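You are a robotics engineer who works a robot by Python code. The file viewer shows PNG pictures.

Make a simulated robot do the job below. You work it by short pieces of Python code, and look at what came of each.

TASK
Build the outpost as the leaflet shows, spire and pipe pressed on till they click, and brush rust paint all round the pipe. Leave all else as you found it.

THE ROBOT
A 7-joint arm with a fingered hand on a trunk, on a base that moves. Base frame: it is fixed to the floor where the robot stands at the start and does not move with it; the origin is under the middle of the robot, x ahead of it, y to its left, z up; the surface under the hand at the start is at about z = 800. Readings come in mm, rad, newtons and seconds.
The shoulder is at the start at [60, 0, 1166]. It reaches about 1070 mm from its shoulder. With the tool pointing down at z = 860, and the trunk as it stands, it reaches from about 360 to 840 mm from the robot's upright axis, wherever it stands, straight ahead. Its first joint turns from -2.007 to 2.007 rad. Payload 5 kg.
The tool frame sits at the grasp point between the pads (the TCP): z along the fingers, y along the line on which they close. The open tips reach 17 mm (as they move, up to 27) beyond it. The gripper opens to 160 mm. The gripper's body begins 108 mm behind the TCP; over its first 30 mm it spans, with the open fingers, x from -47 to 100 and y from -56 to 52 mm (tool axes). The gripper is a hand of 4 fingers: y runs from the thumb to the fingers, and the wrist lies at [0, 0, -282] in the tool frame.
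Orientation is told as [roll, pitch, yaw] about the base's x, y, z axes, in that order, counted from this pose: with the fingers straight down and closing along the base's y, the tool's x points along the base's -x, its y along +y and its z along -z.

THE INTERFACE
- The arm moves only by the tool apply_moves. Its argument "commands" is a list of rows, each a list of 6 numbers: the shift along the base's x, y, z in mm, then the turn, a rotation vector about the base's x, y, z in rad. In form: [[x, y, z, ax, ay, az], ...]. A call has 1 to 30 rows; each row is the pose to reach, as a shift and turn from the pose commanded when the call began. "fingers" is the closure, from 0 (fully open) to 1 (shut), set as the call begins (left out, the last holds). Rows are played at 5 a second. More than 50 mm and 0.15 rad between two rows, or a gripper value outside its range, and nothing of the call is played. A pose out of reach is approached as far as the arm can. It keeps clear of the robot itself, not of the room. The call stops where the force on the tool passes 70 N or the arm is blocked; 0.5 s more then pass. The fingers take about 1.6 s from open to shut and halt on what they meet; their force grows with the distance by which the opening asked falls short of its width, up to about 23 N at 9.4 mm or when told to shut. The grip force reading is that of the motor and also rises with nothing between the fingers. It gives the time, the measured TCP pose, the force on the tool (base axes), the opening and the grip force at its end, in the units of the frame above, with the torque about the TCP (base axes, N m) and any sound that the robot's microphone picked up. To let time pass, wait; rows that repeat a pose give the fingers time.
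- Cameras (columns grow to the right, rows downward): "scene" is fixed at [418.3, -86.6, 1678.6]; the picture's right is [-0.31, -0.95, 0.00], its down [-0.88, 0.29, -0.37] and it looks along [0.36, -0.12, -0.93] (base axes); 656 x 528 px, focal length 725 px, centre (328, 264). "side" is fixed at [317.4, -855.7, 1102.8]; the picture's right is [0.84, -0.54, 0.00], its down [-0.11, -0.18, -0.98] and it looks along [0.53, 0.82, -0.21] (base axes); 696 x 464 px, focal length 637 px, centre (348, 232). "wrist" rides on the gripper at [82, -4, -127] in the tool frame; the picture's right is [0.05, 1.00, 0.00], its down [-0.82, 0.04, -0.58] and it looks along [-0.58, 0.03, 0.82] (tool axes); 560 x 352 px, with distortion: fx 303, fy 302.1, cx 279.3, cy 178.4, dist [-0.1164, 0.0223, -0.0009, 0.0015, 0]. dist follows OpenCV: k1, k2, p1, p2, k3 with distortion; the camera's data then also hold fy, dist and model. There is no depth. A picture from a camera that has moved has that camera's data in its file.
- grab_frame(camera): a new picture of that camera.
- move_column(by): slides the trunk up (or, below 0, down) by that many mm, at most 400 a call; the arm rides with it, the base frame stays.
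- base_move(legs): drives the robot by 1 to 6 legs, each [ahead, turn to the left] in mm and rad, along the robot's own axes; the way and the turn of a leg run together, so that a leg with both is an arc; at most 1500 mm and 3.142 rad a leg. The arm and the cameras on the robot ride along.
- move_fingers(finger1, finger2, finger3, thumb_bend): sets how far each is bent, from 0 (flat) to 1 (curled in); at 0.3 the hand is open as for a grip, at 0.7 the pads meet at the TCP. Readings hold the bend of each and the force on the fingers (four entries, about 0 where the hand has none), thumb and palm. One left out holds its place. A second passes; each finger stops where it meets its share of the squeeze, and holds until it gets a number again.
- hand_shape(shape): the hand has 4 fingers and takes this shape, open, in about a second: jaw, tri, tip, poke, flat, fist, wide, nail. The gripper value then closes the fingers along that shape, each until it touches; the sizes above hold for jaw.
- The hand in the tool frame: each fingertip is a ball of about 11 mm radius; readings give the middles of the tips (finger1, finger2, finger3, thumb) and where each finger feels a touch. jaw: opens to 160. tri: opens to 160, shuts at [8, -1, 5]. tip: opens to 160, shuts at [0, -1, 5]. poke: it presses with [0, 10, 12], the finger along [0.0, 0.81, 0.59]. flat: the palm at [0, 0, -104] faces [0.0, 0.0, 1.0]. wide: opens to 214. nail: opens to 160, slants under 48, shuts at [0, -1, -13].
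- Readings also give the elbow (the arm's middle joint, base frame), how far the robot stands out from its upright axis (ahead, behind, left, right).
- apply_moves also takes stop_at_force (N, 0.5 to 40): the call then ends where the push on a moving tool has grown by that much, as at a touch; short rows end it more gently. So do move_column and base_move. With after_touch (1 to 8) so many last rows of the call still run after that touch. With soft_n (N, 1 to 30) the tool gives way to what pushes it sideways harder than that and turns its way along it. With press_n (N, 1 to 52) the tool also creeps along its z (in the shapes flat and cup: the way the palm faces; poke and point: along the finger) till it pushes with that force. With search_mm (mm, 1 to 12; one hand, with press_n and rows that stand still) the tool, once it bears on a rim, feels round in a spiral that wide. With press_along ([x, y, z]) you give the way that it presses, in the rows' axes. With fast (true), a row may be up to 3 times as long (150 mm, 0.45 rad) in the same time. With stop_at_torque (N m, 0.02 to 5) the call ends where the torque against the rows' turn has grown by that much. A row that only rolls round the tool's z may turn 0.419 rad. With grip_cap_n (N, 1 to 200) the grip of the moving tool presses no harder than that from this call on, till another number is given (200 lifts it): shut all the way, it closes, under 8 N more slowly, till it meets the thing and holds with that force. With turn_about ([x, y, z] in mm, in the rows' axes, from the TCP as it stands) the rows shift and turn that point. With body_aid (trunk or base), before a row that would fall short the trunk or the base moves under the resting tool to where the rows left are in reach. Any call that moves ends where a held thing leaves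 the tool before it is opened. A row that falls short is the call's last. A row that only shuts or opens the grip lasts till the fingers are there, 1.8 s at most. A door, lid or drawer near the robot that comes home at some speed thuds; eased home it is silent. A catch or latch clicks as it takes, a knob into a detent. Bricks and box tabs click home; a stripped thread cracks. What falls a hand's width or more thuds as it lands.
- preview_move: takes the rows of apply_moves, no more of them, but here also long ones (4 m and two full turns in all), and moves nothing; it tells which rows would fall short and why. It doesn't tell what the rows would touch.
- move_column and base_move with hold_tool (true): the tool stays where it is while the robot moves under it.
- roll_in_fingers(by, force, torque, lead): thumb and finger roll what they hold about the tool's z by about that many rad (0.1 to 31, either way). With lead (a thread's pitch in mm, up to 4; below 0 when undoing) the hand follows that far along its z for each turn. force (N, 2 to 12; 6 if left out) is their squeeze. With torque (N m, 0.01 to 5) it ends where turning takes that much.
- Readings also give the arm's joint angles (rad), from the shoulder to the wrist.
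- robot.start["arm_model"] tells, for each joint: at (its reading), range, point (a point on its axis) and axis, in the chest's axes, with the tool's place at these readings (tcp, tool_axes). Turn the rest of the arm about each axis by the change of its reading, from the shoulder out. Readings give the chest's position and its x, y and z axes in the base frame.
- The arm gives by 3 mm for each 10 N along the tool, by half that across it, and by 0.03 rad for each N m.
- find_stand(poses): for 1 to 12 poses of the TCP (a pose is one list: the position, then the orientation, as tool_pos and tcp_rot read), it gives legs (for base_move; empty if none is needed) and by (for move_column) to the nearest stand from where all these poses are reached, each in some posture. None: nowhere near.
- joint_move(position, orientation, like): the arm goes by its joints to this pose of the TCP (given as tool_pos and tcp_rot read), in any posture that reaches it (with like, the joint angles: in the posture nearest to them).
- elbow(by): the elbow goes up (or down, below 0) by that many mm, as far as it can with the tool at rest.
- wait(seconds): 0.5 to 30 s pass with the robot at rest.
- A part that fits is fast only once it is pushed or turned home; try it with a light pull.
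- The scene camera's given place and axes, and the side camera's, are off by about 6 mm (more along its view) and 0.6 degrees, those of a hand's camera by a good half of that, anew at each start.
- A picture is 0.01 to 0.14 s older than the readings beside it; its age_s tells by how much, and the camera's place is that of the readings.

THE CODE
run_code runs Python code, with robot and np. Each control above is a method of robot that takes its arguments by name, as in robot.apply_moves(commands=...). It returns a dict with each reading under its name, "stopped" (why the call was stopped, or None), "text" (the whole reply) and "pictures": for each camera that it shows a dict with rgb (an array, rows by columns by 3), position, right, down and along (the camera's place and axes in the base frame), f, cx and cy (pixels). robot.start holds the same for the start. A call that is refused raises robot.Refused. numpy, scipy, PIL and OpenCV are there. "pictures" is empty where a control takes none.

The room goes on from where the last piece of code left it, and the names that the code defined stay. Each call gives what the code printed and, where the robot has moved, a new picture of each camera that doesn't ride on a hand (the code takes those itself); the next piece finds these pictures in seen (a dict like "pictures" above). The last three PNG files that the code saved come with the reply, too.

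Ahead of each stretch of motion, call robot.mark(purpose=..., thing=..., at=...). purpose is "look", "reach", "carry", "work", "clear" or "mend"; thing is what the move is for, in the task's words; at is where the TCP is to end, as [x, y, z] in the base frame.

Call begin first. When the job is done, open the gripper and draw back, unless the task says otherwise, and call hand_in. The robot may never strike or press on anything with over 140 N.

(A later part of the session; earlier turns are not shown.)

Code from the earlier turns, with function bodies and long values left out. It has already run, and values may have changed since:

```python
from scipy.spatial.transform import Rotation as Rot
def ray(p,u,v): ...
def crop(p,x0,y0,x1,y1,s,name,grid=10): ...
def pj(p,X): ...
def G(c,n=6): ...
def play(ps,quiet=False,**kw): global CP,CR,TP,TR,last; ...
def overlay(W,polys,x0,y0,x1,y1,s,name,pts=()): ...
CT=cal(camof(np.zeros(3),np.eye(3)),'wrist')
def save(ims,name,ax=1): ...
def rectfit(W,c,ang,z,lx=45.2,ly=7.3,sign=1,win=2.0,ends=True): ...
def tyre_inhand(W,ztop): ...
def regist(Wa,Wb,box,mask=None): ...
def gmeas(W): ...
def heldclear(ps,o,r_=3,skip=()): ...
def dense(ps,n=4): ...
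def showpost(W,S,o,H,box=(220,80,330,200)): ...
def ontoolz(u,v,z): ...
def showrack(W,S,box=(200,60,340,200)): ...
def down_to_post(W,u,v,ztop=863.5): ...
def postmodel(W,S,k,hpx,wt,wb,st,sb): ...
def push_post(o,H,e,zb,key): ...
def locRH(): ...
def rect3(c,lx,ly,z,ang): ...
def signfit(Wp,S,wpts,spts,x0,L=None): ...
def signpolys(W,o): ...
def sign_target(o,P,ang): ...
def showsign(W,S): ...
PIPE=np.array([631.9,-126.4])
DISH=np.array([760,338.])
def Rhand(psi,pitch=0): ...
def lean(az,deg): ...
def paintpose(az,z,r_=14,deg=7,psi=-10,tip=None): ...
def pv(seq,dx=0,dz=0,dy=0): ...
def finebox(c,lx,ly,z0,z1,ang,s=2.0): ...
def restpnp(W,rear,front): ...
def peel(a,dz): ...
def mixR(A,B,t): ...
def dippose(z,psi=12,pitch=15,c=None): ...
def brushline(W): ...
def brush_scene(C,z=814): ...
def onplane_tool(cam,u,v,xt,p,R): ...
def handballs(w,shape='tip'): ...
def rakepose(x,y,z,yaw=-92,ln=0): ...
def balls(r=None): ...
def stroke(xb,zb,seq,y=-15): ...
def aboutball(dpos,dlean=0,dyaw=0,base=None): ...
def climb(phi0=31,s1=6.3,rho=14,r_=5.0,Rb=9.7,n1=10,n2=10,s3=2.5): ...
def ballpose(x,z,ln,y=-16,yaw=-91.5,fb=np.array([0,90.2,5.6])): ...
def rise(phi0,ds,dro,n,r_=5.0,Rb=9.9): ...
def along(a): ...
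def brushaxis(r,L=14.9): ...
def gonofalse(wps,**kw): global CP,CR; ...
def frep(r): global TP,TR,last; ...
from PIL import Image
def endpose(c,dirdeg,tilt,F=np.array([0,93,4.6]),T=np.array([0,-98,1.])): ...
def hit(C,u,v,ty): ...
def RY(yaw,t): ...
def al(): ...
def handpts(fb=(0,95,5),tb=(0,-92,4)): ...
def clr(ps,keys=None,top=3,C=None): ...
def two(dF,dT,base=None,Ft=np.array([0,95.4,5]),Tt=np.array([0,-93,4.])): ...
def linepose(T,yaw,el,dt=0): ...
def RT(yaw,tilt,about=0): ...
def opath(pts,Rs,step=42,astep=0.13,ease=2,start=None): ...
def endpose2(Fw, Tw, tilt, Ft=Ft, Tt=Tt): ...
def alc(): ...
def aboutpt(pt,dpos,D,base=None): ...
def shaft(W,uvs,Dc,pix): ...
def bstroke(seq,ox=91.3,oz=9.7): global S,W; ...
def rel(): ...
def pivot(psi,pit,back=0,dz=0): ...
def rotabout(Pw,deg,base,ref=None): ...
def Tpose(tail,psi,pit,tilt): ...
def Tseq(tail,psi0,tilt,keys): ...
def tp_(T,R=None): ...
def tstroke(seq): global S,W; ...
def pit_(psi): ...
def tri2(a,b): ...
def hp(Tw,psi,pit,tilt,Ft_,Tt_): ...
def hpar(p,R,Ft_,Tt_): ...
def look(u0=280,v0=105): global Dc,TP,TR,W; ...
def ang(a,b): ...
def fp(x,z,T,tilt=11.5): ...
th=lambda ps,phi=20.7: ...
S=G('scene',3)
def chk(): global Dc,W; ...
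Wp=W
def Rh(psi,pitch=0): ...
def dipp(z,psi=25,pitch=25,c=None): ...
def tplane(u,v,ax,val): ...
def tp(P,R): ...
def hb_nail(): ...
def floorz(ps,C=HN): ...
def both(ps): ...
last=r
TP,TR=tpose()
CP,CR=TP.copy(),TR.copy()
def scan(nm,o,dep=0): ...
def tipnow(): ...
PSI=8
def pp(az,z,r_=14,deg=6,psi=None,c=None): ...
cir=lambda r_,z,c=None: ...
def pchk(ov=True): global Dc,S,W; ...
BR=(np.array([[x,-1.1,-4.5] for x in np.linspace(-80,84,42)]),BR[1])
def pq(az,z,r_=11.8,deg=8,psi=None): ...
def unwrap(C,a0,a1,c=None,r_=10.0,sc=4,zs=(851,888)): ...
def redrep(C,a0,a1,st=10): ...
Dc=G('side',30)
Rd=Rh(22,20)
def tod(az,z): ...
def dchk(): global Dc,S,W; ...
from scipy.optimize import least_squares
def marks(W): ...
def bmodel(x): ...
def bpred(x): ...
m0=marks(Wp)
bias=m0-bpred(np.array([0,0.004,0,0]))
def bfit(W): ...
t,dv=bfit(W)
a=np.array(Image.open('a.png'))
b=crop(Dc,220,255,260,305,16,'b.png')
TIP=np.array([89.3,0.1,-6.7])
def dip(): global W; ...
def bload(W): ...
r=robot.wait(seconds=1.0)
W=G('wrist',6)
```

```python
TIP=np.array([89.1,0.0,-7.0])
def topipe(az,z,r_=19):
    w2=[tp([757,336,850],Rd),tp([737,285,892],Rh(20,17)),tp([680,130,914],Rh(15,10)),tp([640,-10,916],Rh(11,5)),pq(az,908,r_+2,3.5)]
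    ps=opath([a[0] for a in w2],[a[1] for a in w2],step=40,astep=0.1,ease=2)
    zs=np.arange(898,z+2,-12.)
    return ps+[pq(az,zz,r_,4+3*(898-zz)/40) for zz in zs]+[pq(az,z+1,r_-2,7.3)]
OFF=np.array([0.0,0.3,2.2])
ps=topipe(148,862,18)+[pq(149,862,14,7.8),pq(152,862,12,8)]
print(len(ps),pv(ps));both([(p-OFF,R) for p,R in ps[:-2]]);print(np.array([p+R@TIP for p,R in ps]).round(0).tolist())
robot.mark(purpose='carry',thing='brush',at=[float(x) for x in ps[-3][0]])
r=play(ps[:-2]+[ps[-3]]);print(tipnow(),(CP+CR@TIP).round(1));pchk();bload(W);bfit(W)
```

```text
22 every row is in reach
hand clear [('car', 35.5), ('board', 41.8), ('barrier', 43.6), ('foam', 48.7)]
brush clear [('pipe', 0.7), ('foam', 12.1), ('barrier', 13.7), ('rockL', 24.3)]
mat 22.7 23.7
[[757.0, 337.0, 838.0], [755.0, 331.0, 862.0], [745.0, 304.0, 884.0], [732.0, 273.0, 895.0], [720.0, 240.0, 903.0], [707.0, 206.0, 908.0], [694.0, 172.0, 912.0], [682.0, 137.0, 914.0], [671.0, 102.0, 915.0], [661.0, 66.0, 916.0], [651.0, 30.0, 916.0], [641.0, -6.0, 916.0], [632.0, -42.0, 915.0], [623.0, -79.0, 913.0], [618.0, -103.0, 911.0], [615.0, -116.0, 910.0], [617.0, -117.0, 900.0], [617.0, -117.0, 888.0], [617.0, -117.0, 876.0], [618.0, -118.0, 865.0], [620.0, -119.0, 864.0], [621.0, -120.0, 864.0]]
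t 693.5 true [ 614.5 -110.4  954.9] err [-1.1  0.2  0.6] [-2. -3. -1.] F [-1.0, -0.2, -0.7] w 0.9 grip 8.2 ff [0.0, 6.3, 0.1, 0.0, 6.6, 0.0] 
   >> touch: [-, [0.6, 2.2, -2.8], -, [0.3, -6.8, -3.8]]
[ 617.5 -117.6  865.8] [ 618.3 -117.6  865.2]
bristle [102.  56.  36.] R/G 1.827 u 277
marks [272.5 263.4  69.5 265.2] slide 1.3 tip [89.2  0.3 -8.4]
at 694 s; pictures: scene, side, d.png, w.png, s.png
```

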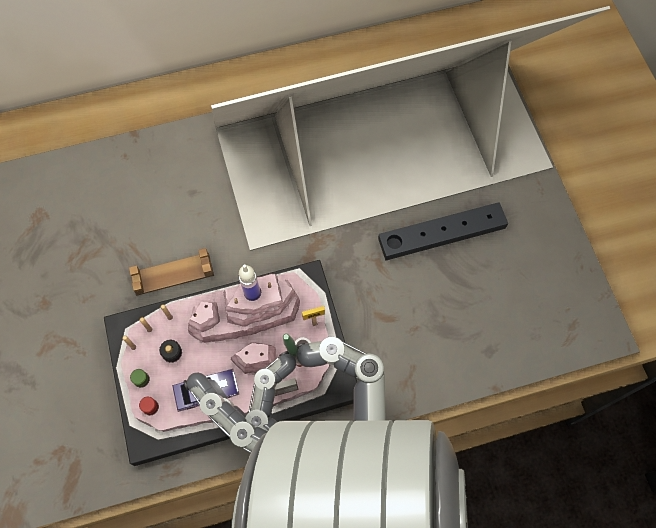

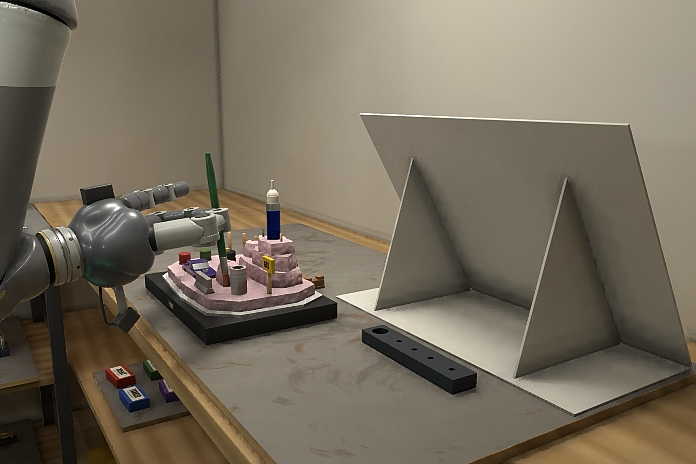

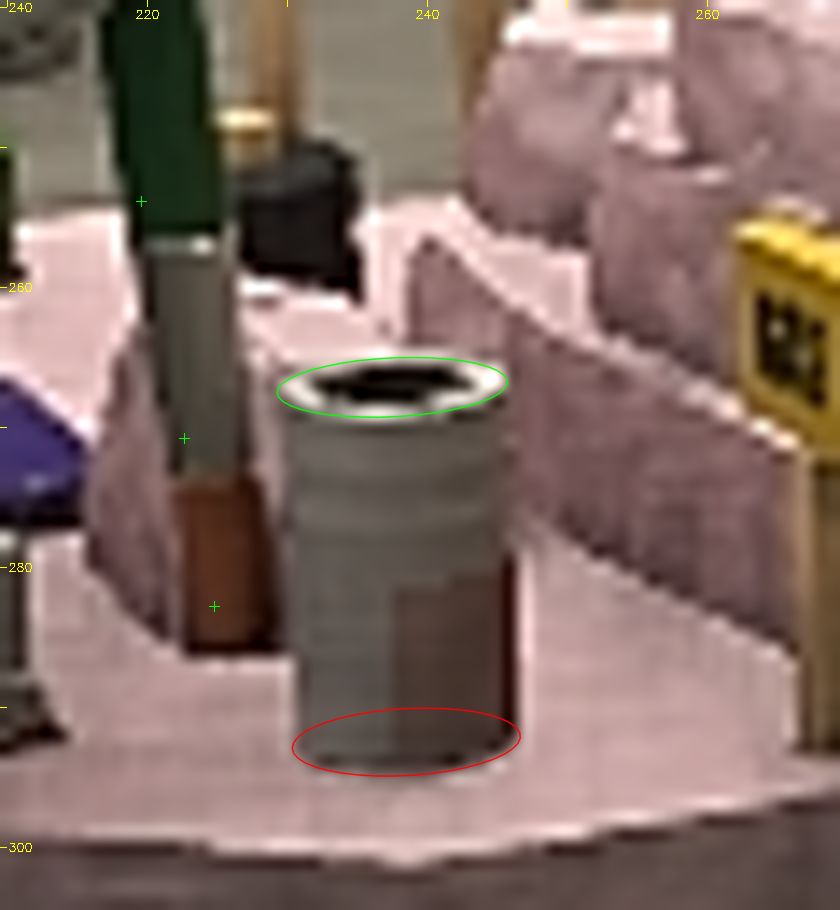

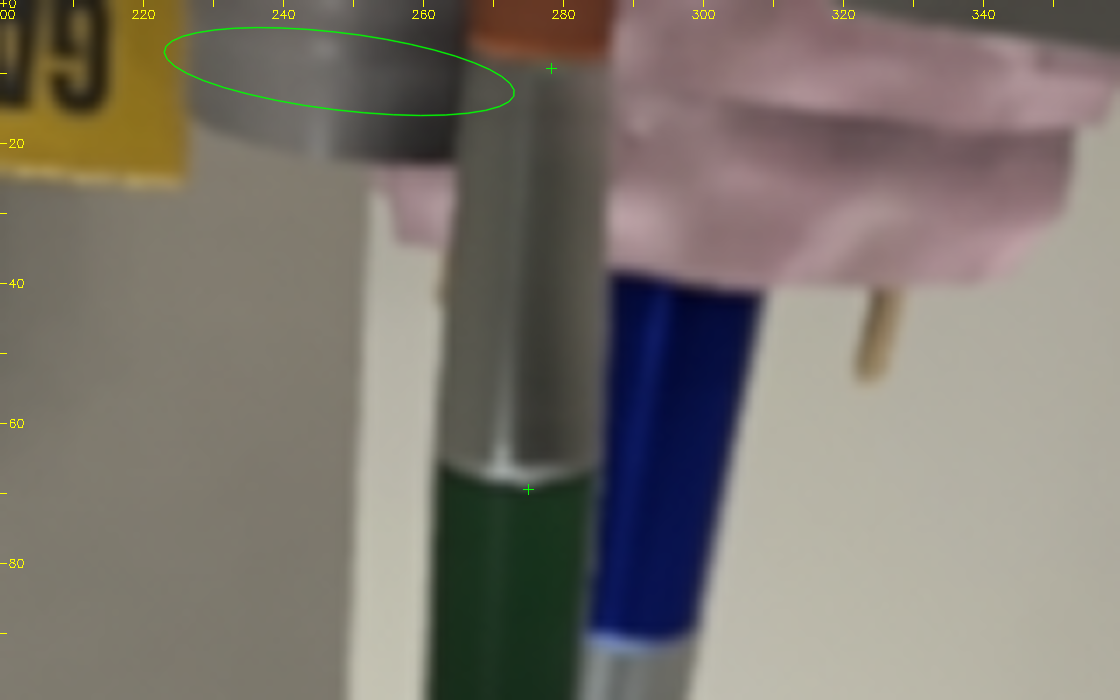

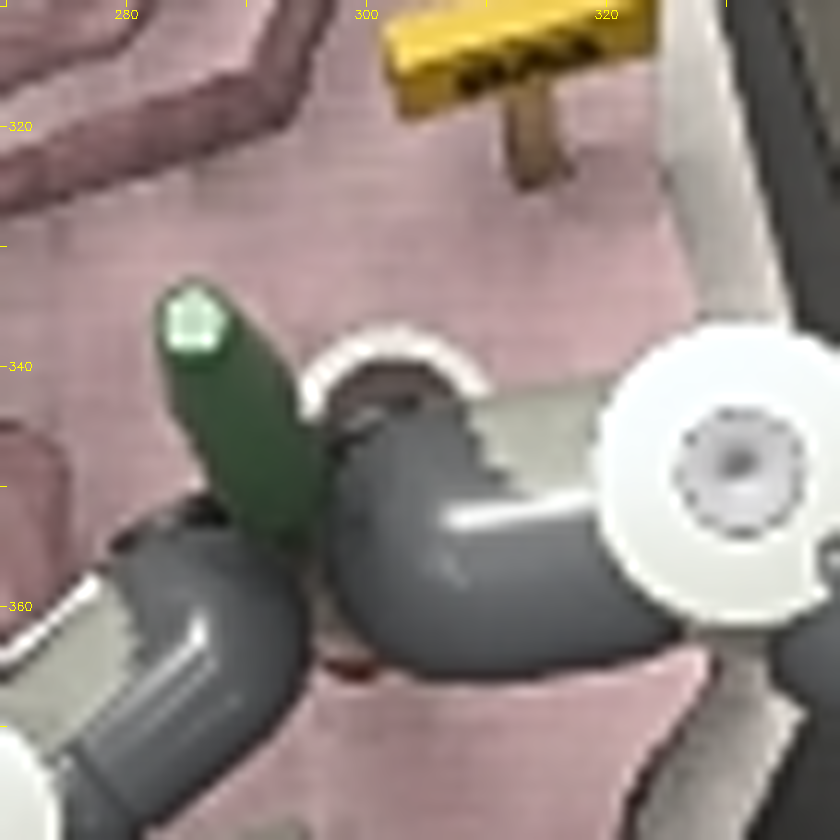

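```python
OFF=np.array([0.3,0.9,2.7])
ps=[pq(148,862,14.5,7.7),pq(150,861.5,12.3,8)]+[pq(a,861.5,11.6) for a in np.arange(156,253,8)]
robot.mark(purpose='work',thing='pipe',at=[float(x) for x in ps[-1][0]])
r=play(ps);print(tipnow(),(CP+CR@TIP).round(1));pchk(False);bload(W);bfit(W);redrep(Dc,-185,-45)
```

```text
t 696.9 true [ 630.7 -148.1  953.6] err [-1.  -0.7  0.8] [-4.  2.  0.] F [-1.0, -1.0, -0.4] w 0.9 grip 8.1 ff [0.0, 6.7, 0.0, 0.1, 7.3, 0.1] 
   >> touch: [-, [-3.4, 2.8, -4.3], -, [-1.5, -6.6, -4.5]]
[ 627.5 -137.6  864.9] [ 628.6 -136.5  864.2]
bristle [110.  89.  59.] R/G 1.24 u 276
marks [272.1 263.8  71.9 260.9] slide 1.08 tip [ 88.7  -0.1 -12.3]
az  [-185, -175, -165, -155, -145, -135, -125, -115, -105, -95, -85, -75, -65, -55, -45]
up  [1.39, 1.33, 1.29, 1.28, 1.3, 1.17, 1.14, 1.14, 1.18, 1.16, 1.19, 1.2, 1.21, 1.25, 1.28]
low [1.28, 1.31, 1.27, 1.26, 1.28, 1.25, 1.28, 1.32, 1.35, 1.5, 1.4, 1.39, 1.42, 1.51, 1.9]
at 697 s; pictures: scene, side, d.png, w.png, s.png
```

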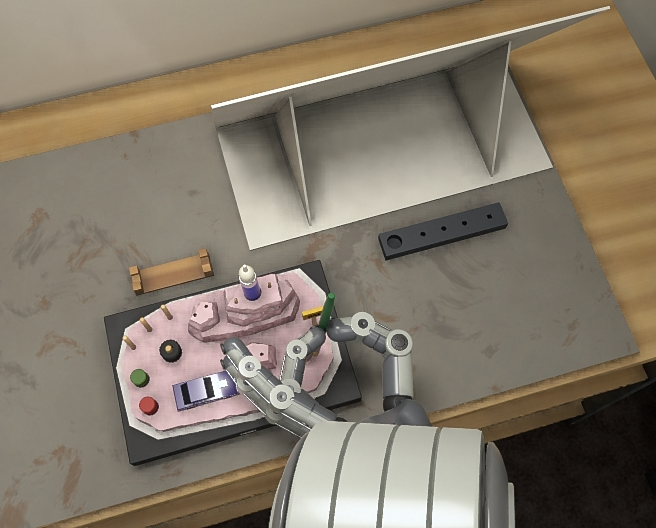

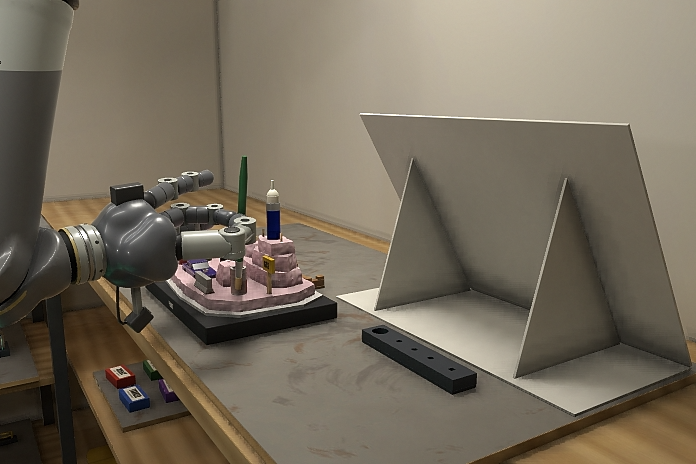

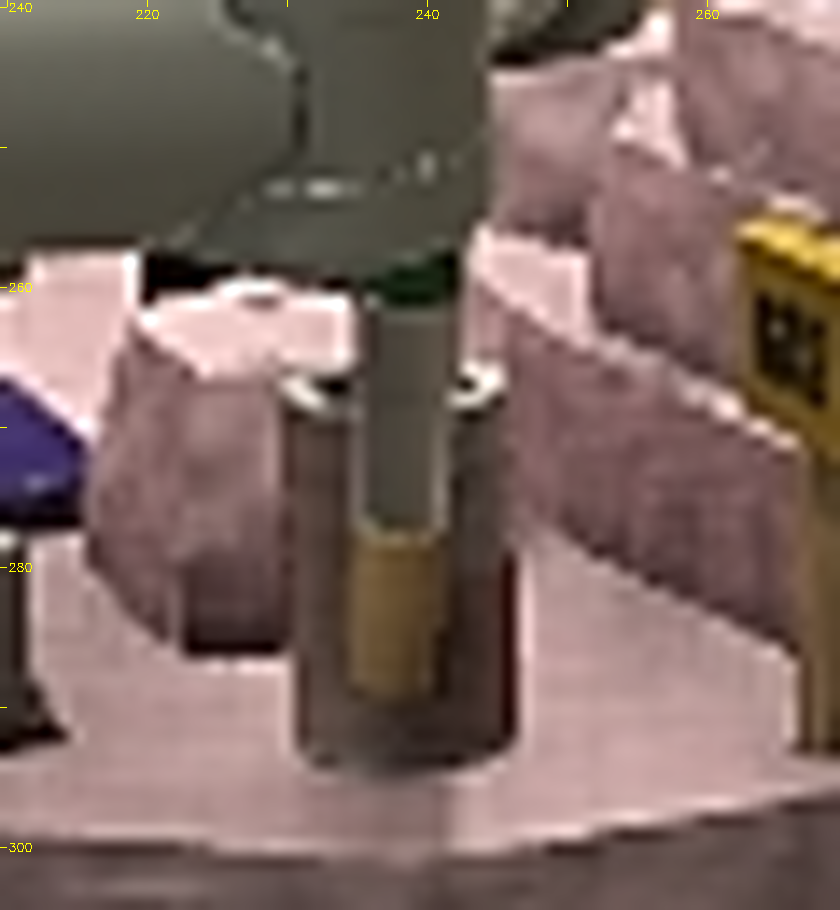

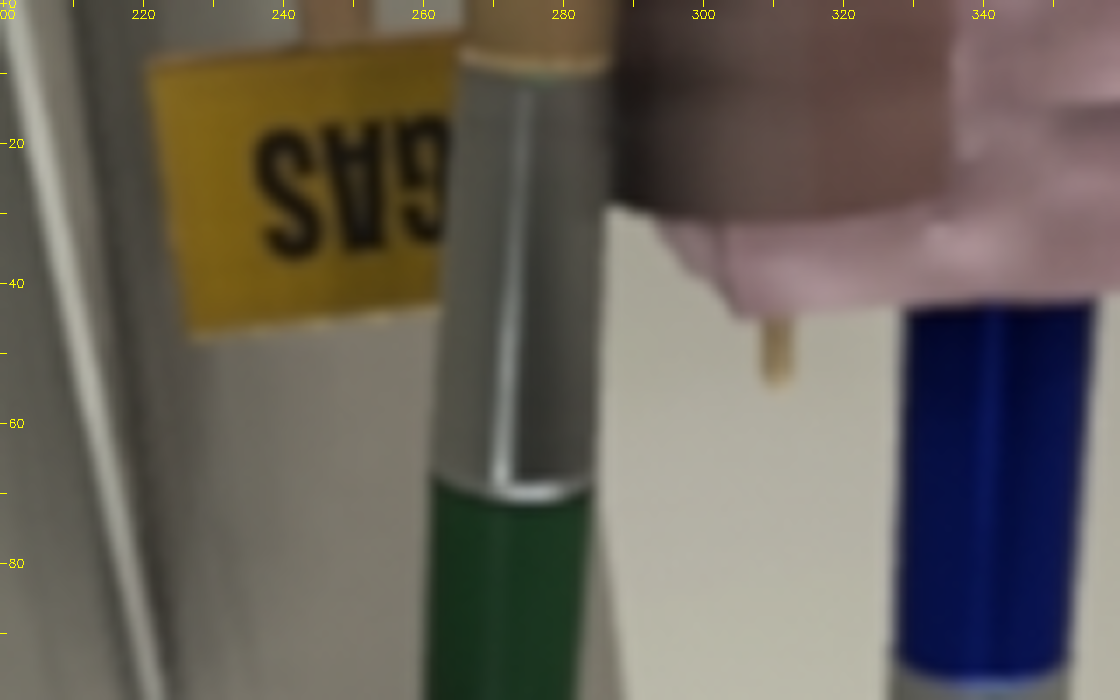

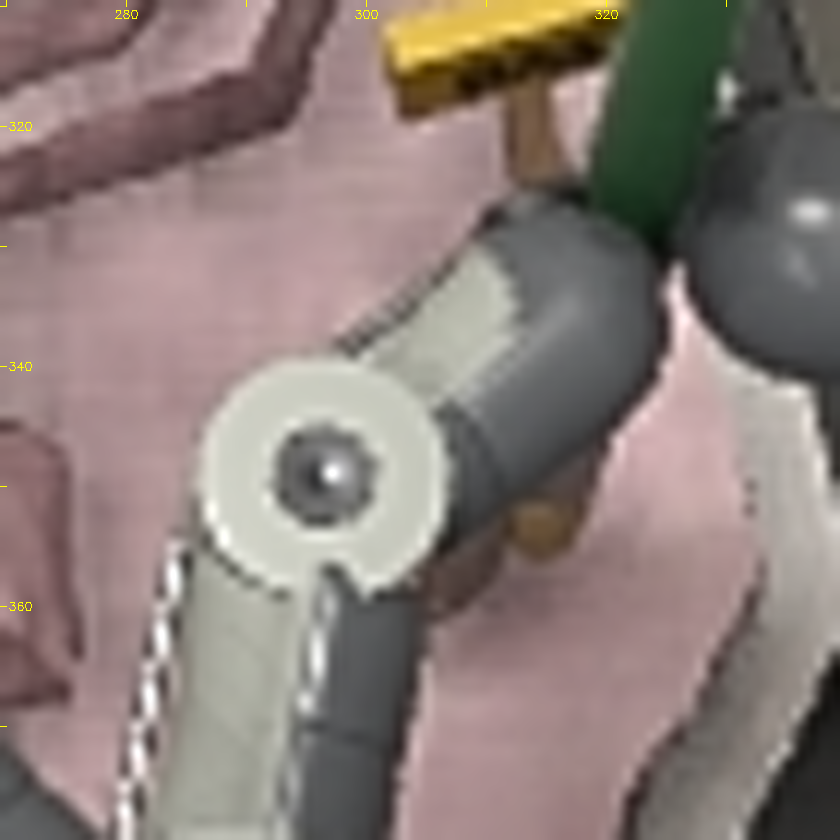

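```python
W=G('wrist',16)
a=crop(W,270,0,345,40,14,'a.png');a=np.clip(a.astype('f4')*1.7,0,255).astype('u1');Image.fromarray(a).save('w.png')
row=W['rgb'][12:26].astype('f4').mean(0)
for u in range(288,338,2): print(u,row[u].round(0),round(row[u,0]/row[u,1],2),round(row[u,0]/row[u,2],2))
o=W['position'];print('cam az',np.degrees(np.arctan2(o[1]-PIPE[1],o[0]-PIPE[0])),[(az,pj(W,[PIPE[0]+10*np.cos(np.radians(az)),PIPE[1]+10*np.sin(np.radians(az)),884])[0,0].round(1)) for az in range(122,250,15)])
print(last['text'])
```

```text
288 [36. 32. 30.] 1.11 1.21
290 [33. 28. 26.] 1.18 1.27
292 [38. 32. 30.] 1.19 1.29
294 [48. 40. 37.] 1.18 1.27
296 [55. 47. 43.] 1.19 1.29
298 [62. 52. 48.] 1.2 1.3
300 [70. 58. 53.] 1.2 1.3
302 [77. 64. 59.] 1.2 1.31
304 [84. 69. 64.] 1.21 1.31
306 [89. 73. 67.] 1.22 1.32
308 [93. 76. 70.] 1.22 1.32
310 [94. 76. 71.] 1.23 1.33
312 [95. 77. 71.] 1.24 1.34
314 [97. 77. 71.] 1.27 1.36
316 [96. 74. 68.] 1.31 1.41
318 [96. 73. 67.] 1.33 1.44
320 [98. 74. 68.] 1.33 1.44
322 [99. 74. 68.] 1.33 1.44
324 [100.  76.  70.] 1.33 1.44
326 [102.  77.  71.] 1.33 1.44
328 [103.  77.  71.] 1.33 1.44
330 [104.  78.  72.] 1.33 1.45
332 [104.  78.  72.] 1.33 1.45
334 [108.  82.  78.] 1.31 1.39
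336 [124.  99.  99.] 1.25 1.25
cam az -167.30926776112835 [(122, 335.6), (137, 332.9), (152, 328.4), (167, 322.6), (182, 315.8), (197, 308.6), (212, 301.6), (227, 295.3), (242, 290.3)]
clock: 696.9
tool_pos: [631.8, -146.6, 953.5]
tcp_rot: [2.037, -1.432, -1.895]
force: [-1.0, -1.0, -0.4]
torque: [-0.04, -0.01, -0.01]
width: 0.9
grip_force: 8.1
shape: nail
bend: [0.27, 0.74, 0.27, 0.86]
finger forces: [0.0, 6.7, 0.0, 0.1, 7.3, 0.1]
fingertips: [[30.4, 94.7, 4.2], [0.1, 9.1, -12.3], [-30.0, 94.2, 3.7], [-0.4, -14.8, -14.6]]
touch: [-, [-3.4, 2.8, -4.3], -, [-1.5, -6.6, -4.5]]
joint angles: [0.307, 1.171, -0.232, 2.159, 0.398, -2.428, -0.422]
elbow: [411.8, -120.3, 1320.4]
joints allow a turn about the tool's z of: [5.236, -3.665]
trunk travel left (down, up): [-816.0, 174.0]
robot x, y, heading: [3.5, 2.2, 0.001]
stands out: [635.0, 302.0, 345.0, 345.0]
chest position: [1.7, -1.0, 1206.2]
chest axes: [[1.0, 0.0027, 0.0], [-0.0027, 1.0, -0.0002], [0.0, 0.0002, 1.0]]
at 697 s; pictures: a.png, w.png
```

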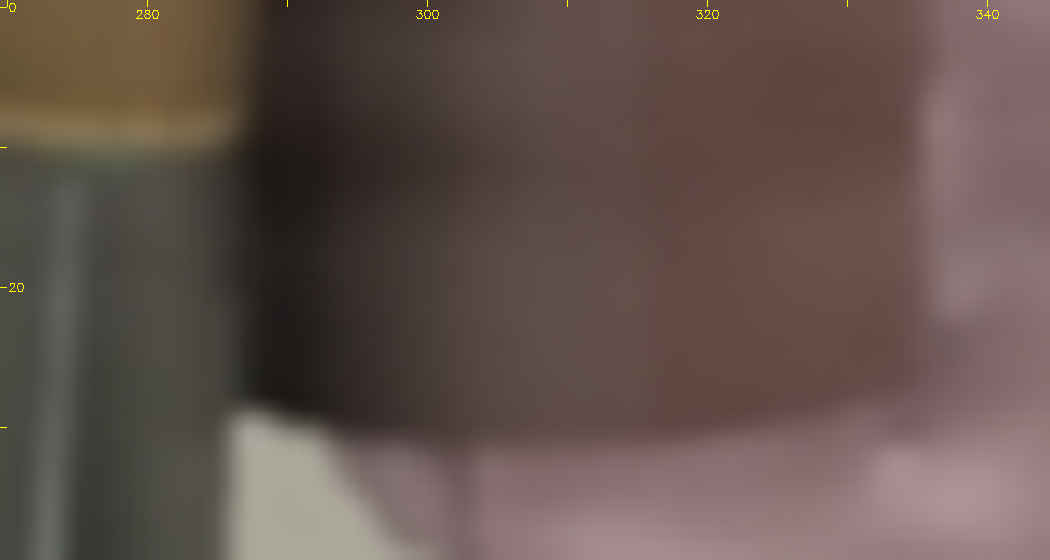

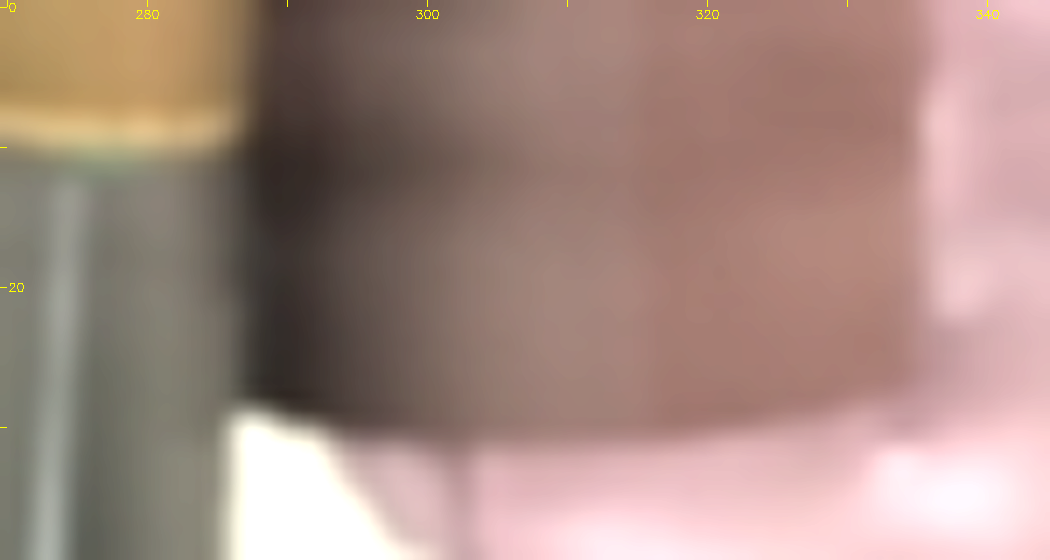

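```python
def todish(az,z):
    w=[pq(az,z+1,15,7.6),pq(az,z+7,18.5,6.5)]+[pq(az,zz,19,4.5) for zz in np.arange(z+22,898,15.)]+[pq(az,906,18,3)]
    w2=[tp([630,-85,916],Rh(9,1)),tp([642,10,917],Rh(12,5)),tp([690,170,912],Rh(16,11)),tp([740,292,886],Rh(20,17)),tp([758,334,855],Rd),tp([760,338,833],Rd)]
    ps=w+opath([a[0] for a in w2],[a[1] for a in w2],step=40,astep=0.1,ease=1,start=w[-1]);pe=ps[-1]
    return ps[:-1]+[(pe[0]+[0,0,5],pe[1]),pe]
def pipeview():
    global Dc,S
    Dc=G('side',20);S=G('scene',12)
    b=crop(Dc,222,258,256,300,16,'b.png');a=crop(S,286,330,320,372,16,'a.png');save([b,a],'d.png');redrep(Dc,-185,-45);redrep(S,100,240)
ps=todish(250,861.5);print(len(ps),pv(ps));both([(p-OFF,R) for p,R in ps[1:]])
robot.mark(purpose='carry',thing='brush',at=[float(x) for x in ps[-1][0]])
r=play(ps);W=G('wrist',6);bload(W);t,dv=bfit(W);pipeview()
```

```text
21 every row is in reach
hand clear [('board', 38.6), ('rockL', 48.5), ('slab3', 49.9), ('foam', 49.9)]
brush clear [('pipe', 5.4), ('foam', 17.3), ('dish', 25.0), ('sign', 28.2)]
mat 28.5 18.2
t 701.5 true [793.  351.3 917.3] err [-1.4 -0.6  3. ] [ 0. -6. -1.] F [0.3, 0.3, 0.1] w 0.9 grip 7.9 ff [0.1, 6.1, 0.1, 0.0, 6.4, 0.0] 
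   >> touch: [-, [-0.9, 1.5, -3.3], -, [-0.9, -6.8, -4.1]]
bristle [148. 125.  82.] R/G 1.184 u 277
marks [272.6 263.6  70.2 263.9] slide 1.25 tip [89.1  0.3 -9.5]
az  [-185, -175, -165, -155, -145, -135, -125, -115, -105, -95, -85, -75, -65, -55, -45]
up  [1.34, 1.29, 1.26, 1.25, 1.24, 1.24, 1.24, 1.16, 1.11, 1.11, 1.12, 1.14, 1.18, 1.23, 1.26]
low [1.28, 1.29, 1.27, 1.25, 1.24, 1.25, 1.26, 1.27, 1.27, 1.28, 1.29, 1.33, 1.4, 1.51, 1.89]
az  [100, 110, 120, 130, 140, 150, 160, 170, 180, 190, 200, 210, 220, 230, 240]
up  [1.14, 1.15, 1.17, 1.29, 1.29, 1.28, 1.26, 1.26, 1.24, 1.21, 1.21, 1.2, 1.2, 1.17, 1.17]
low [1.2, 1.2, 1.31, 1.35, 1.32, 1.29, 1.27, 1.26, 1.2, 1.2, 1.22, 1.23, 1.24, 1.24, 1.23]
at 701 s; pictures: scene, side, b.png, a.png, d.png
```

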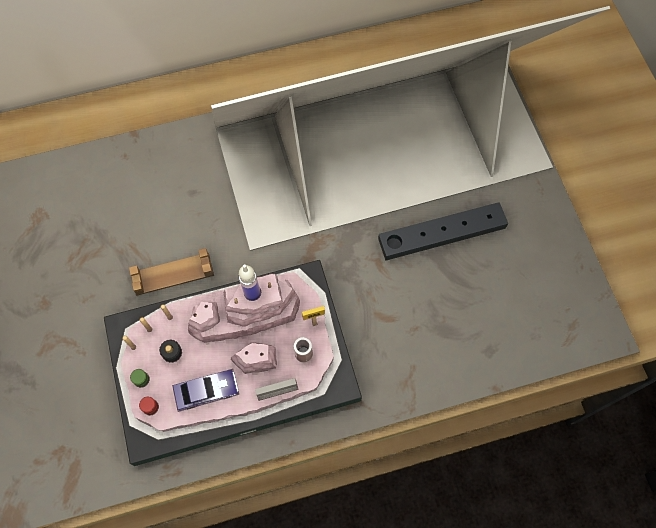

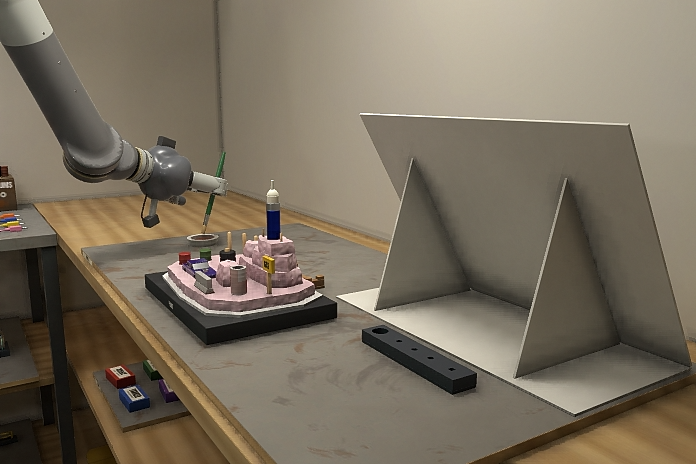

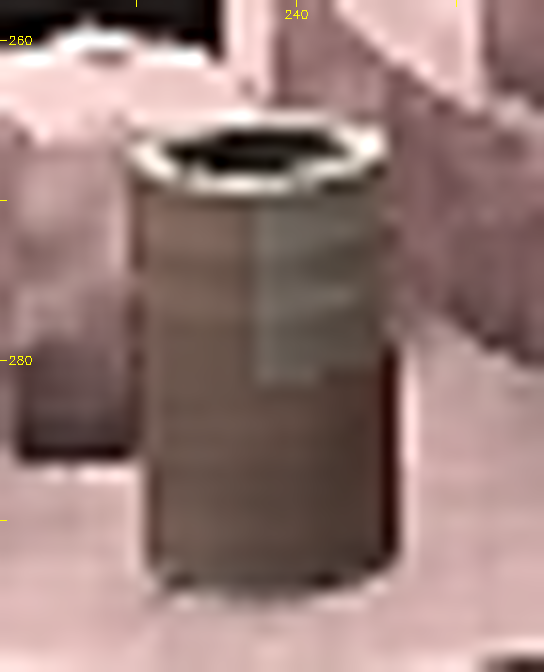

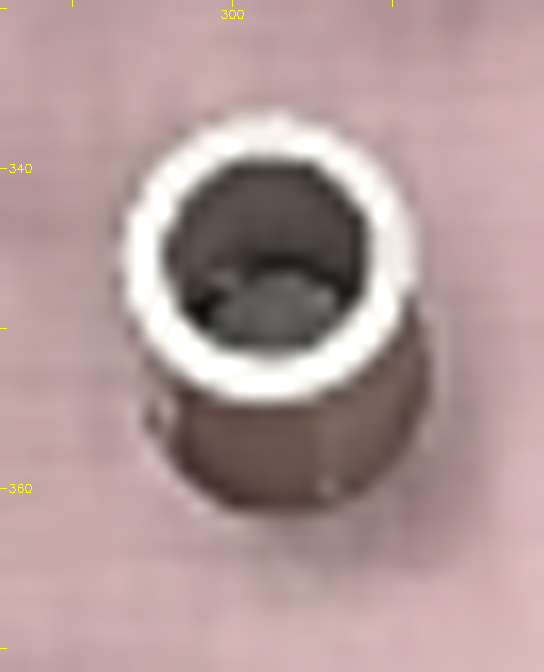

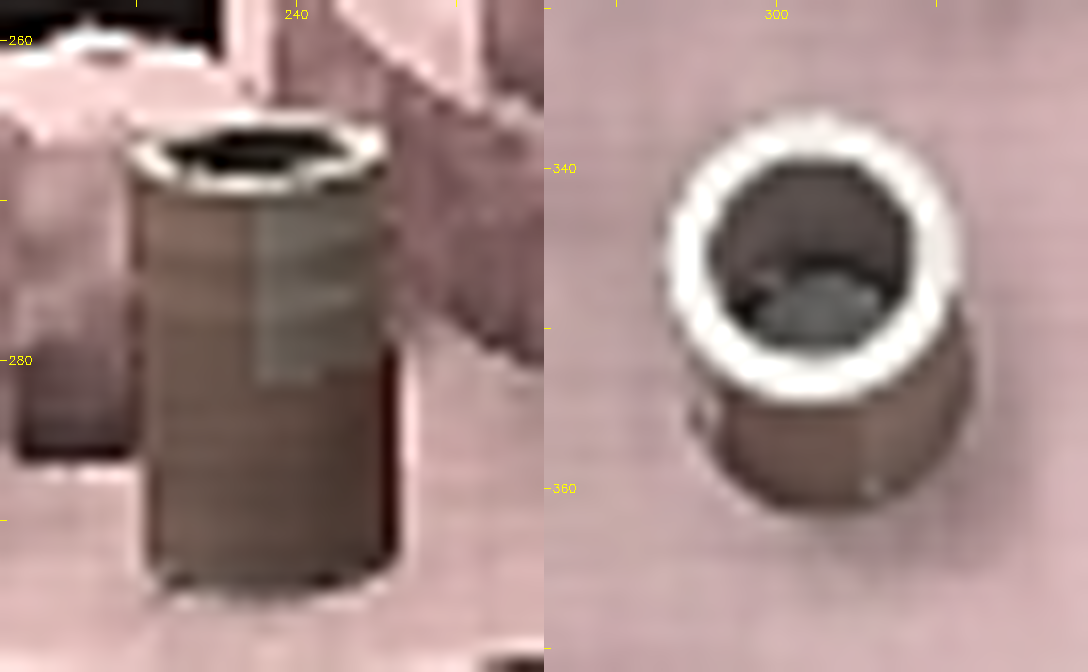

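```python
TIP=np.array([89.1,0.2,-9.3]);print(tipnow(),(CP+CR@TIP).round(1))
Rd=Rh(22,12)
def dip(first=False):
    global W
    robot.mark(purpose='work',thing='rust paint',at=[float(x) for x in tp([*DISH,824],Rd)[0]])
    c=CP+CR@TIP;zs=np.arange(c[2]-1.7,818,-1.7)
    r=play([tp([*(c[:2]+(np.array(DISH)-c[:2])*min(1,(i+1)/3)),z],mixR(CR,Rd,min(1,(i+1)/3))) for i,z in enumerate(zs)],stop_at_force=1.3);print(tipnow());W=G('wrist',6);bload(W);return bfit(W)
print(floorz([tp([*DISH,822],Rd)]))
t,dv=dip()
```

```text
[757.  336.9 836.6] [757.9 337.4 833.8]
8.2
t 703.5 true [785.4 347.1 910.1] err [-0.3 -1.   0. ] [ 0. -1. -3.] F [-0.5, 0.8, 1.2] w 0.9 grip 7.7 ff [0.0, 6.2, 0.1, 0.1, 6.7, 0.0] STOP stopped in row 8: the force on the tool changed by as much as was aske
   >> touch: [-, [-1.7, 1.8, -3.5], -, [-2.3, -6.6, -3.7]]
[759.7 337.1 824.8]
bristle [107.  60.  39.] R/G 1.778 u 277
marks [272.8 263.8  70.9 263.2] slide 1.11 tip [ 88.9   0.4 -10.3]
at 703 s; pictures: scene, side
```

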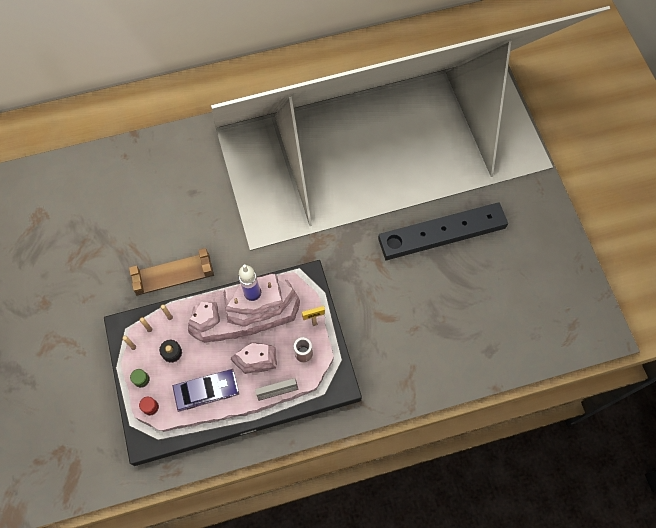

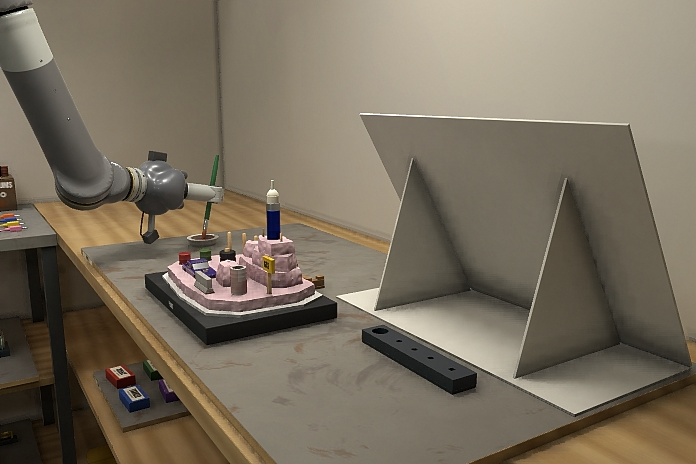

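```python
def setbrush(t,dv,k=0.6):
    global TIP,RC,BR
    TIP=np.array(t,float);ax=np.cross(dv,[1,0,0]);RC=Rot.from_rotvec(k*ax).as_matrix();BR=(np.array([TIP-s*dv for s in np.linspace(4,168,42)]),np.array([5. if s>28 else 4. for s in np.linspace(4,168,42)]))
def pq(az,z,r_=11.8,deg=8,psi=None):
    R=lean(az,deg)@Rh(PSI if psi is None else psi)@RC;P=np.array([*(PIPE+r_*np.array([np.cos(np.radians(az)),np.sin(np.radians(az))])),z])
    return P-R@TIP+OFF,R
setbrush(t+[0,0,0.3],dv)
def topipe(az,z,r_=19,deg=8):
    w2=[tp([757,336,850],Rd),tp([737,285,892],Rh(20,12)),tp([680,130,914],Rh(15,8)),tp([640,-10,917],Rh(11,3)),pq(az,909,r_,3.5)]
    ps=opath([a[0] for a in w2],[a[1] for a in w2],step=40,astep=0.1,ease=2)
    zs=np.arange(899,z+3,-11.)
    return ps+[pq(az,zz,r_,4+(deg-4.5)*(i+1)/len(zs)) for i,zz in enumerate(zs)]+[pq(az,z,r_-2,deg)]
ps=topipe(280,875,18)
print(len(ps),pv(ps));both([(p-OFF,R) for p,R in ps[1:]]);print(np.array([p+R@TIP for p,R in ps[-8:]]).round(0).tolist())
robot.mark(purpose='carry',thing='brush',at=[float(x) for x in ps[-1][0]])
r=play(ps+[ps[-1]]);print(tipnow(),(CP+CR@TIP).round(1));pchk();bload(W);t,dv=bfit(W)
```

```text
20 every row is in reach
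hand clear [('board', 33.2), ('foam', 40.1), ('slab3', 43.9), ('tower', 50.9)]
brush clear [('pipe', 3.0), ('sign', 20.9), ('foam', 22.7), ('rockL', 33.8)]
mat 33.0 46.1
[[638.0, -37.0, 917.0], [635.0, -72.0, 915.0], [634.0, -108.0, 914.0], [635.0, -131.0, 912.0], [635.0, -143.0, 912.0], [635.0, -143.0, 902.0], [635.0, -143.0, 891.0], [635.0, -141.0, 878.0]]
t 708.1 true [ 641.5 -151.7  967.6] err [-2.   0.4  1.5] [ 2.  1. -0.] F [0.1, 0.5, -0.5] w 0.8 grip 7.9 ff [0.0, 6.2, 0.0, 0.1, 6.4, 0.0] 
   >> touch: [-, [0.1, 3.1, -2.7], -, [-0.8, -7.2, -4.6]]
[ 632.9 -140.7  879.2] [ 635.  -141.3  877.7]
bristle [99. 56. 36.] R/G 1.773 u 277
marks [272.5 263.4  70.9 261.5] slide 1.35 tip [ 89.1   0.3 -11.5]
at 708 s; pictures: scene, side, d.png, w.png, s.png
```

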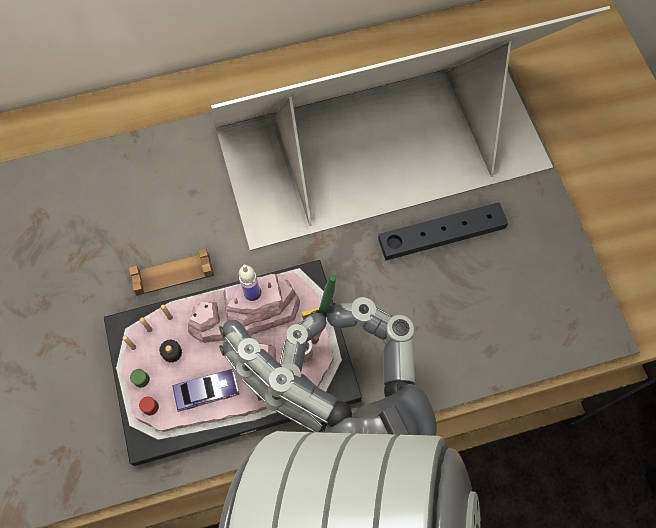

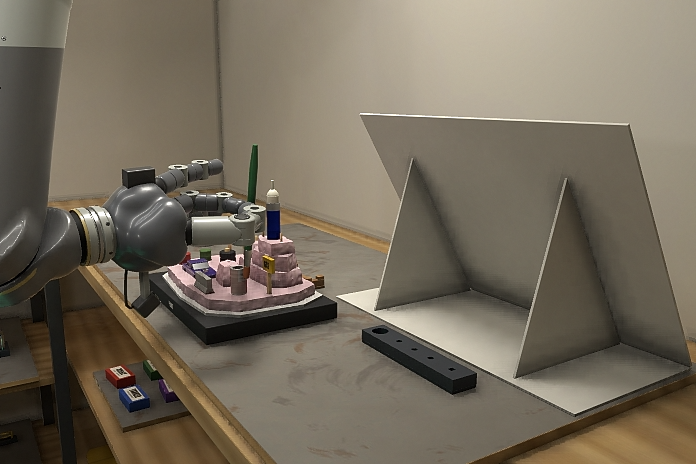

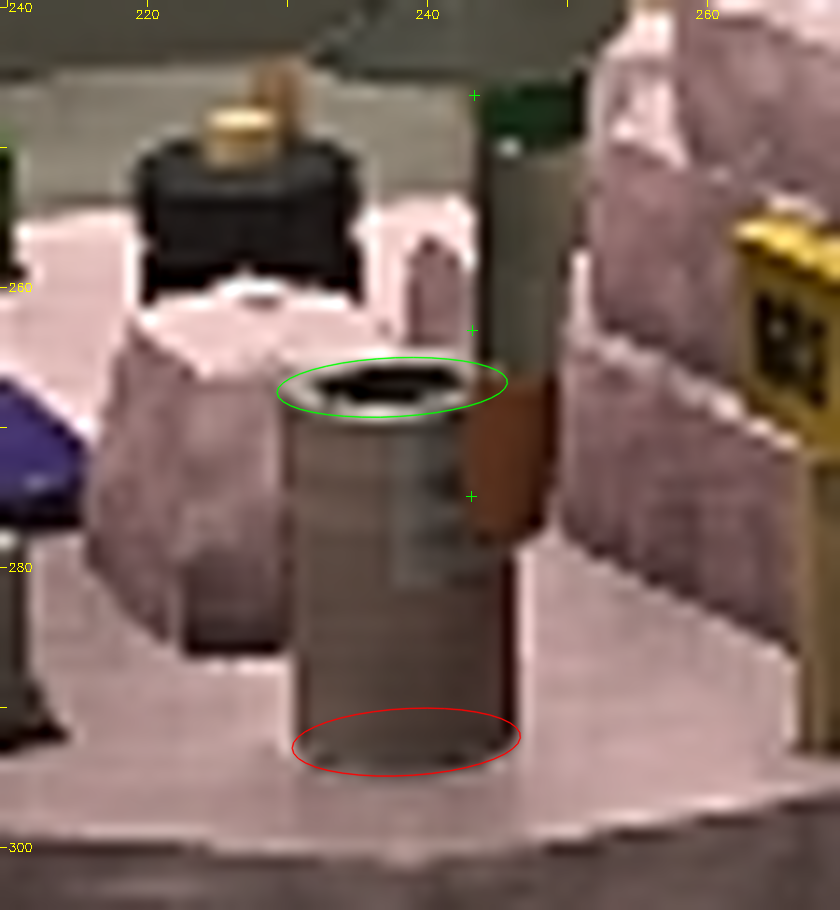

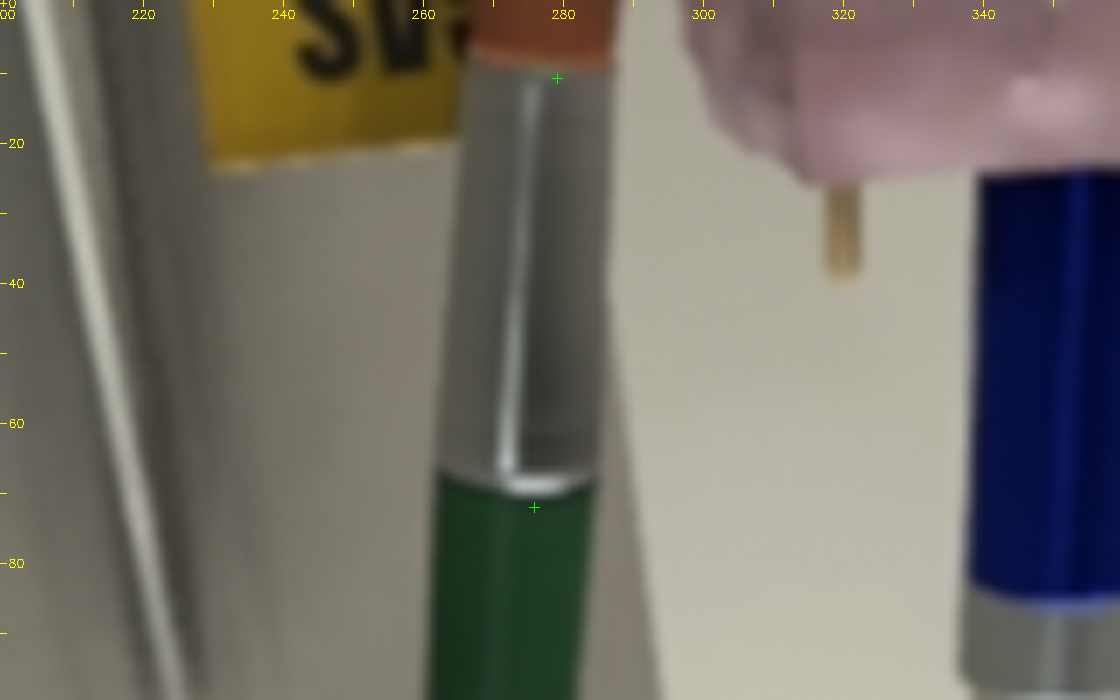

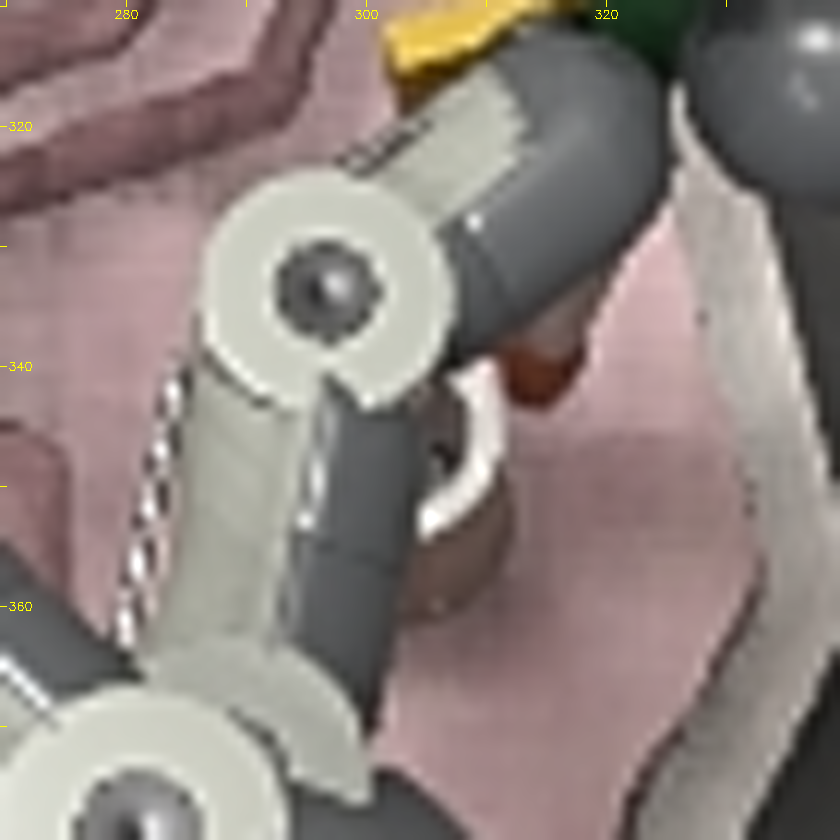

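```python
Dc=G('side',24);S=G('scene',16);W=G('wrist',12)
def gcen(C,v,u0,u1):
    g=C['rgb'][v-1:v+2,u0:u1].astype('f4').mean(0);a=(g[:,1]-0.5*(g[:,0]+g[:,2]))/(g.sum(1)/3+10);a=np.clip(a/np.sort(a)[-3:].mean(),0,1);a[a<0.2]=0;return (a*np.arange(u0,u1)).sum()/a.sum()
def sidez(C,p,R,vs):
    out=[]
    for v in vs:
        s=np.linspace(-90,90,181);uv=pj(C,p+np.stack([s,np.full(181,-0.7),np.full(181,-4.5)],1)@R.T);u=np.interp(v,uv[:,1],uv[:,0]);uu=gcen(C,v,int(u)-9,int(u)+10)
        o,dd=ray(C,uu,v);o=R.T@(o-p);dd=R.T@dd;q=o+dd*(-0.7-o[1])/dd[1];out.append((round(q[0],0),round(q[2],1)))
    return out
print(sidez(Dc,TP,TR,[150,160,170,180,190,200,247]))
pts=[TP+TR@np.array(p) for p in [(-30,94.3,3.8),(-13,-36,-20),(-15,-64.5,-52),(-11,35,-18.5)]]+[TP+TR@np.array([x,-0.7,-4.5]) for x in (-81,-50,-20,50,88)]
overlay(Dc,[],195,138,280,285,7,'d.png',pts=pts)
q=pj(S,TP)[0];overlay(S,[],int(q[0])-45,int(q[1])-45,int(q[0])+50,int(q[1])+40,11,'s.png',pts=pts)
a=crop(Wp,235,135,305,205,8,'a.png');b=crop(W,235,135,305,205,8,'b.png');save([a,b],'w.png')
```

```text
[(-69.0, 3.7), (-57.0, 2.8), (-45.0, 1.8), (-33.0, 1.0), (-20.0, 0.1), (-8.0, -0.6), (52.0, -5.3)]
at 708 s; pictures: a.png, b.png, w.png
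```

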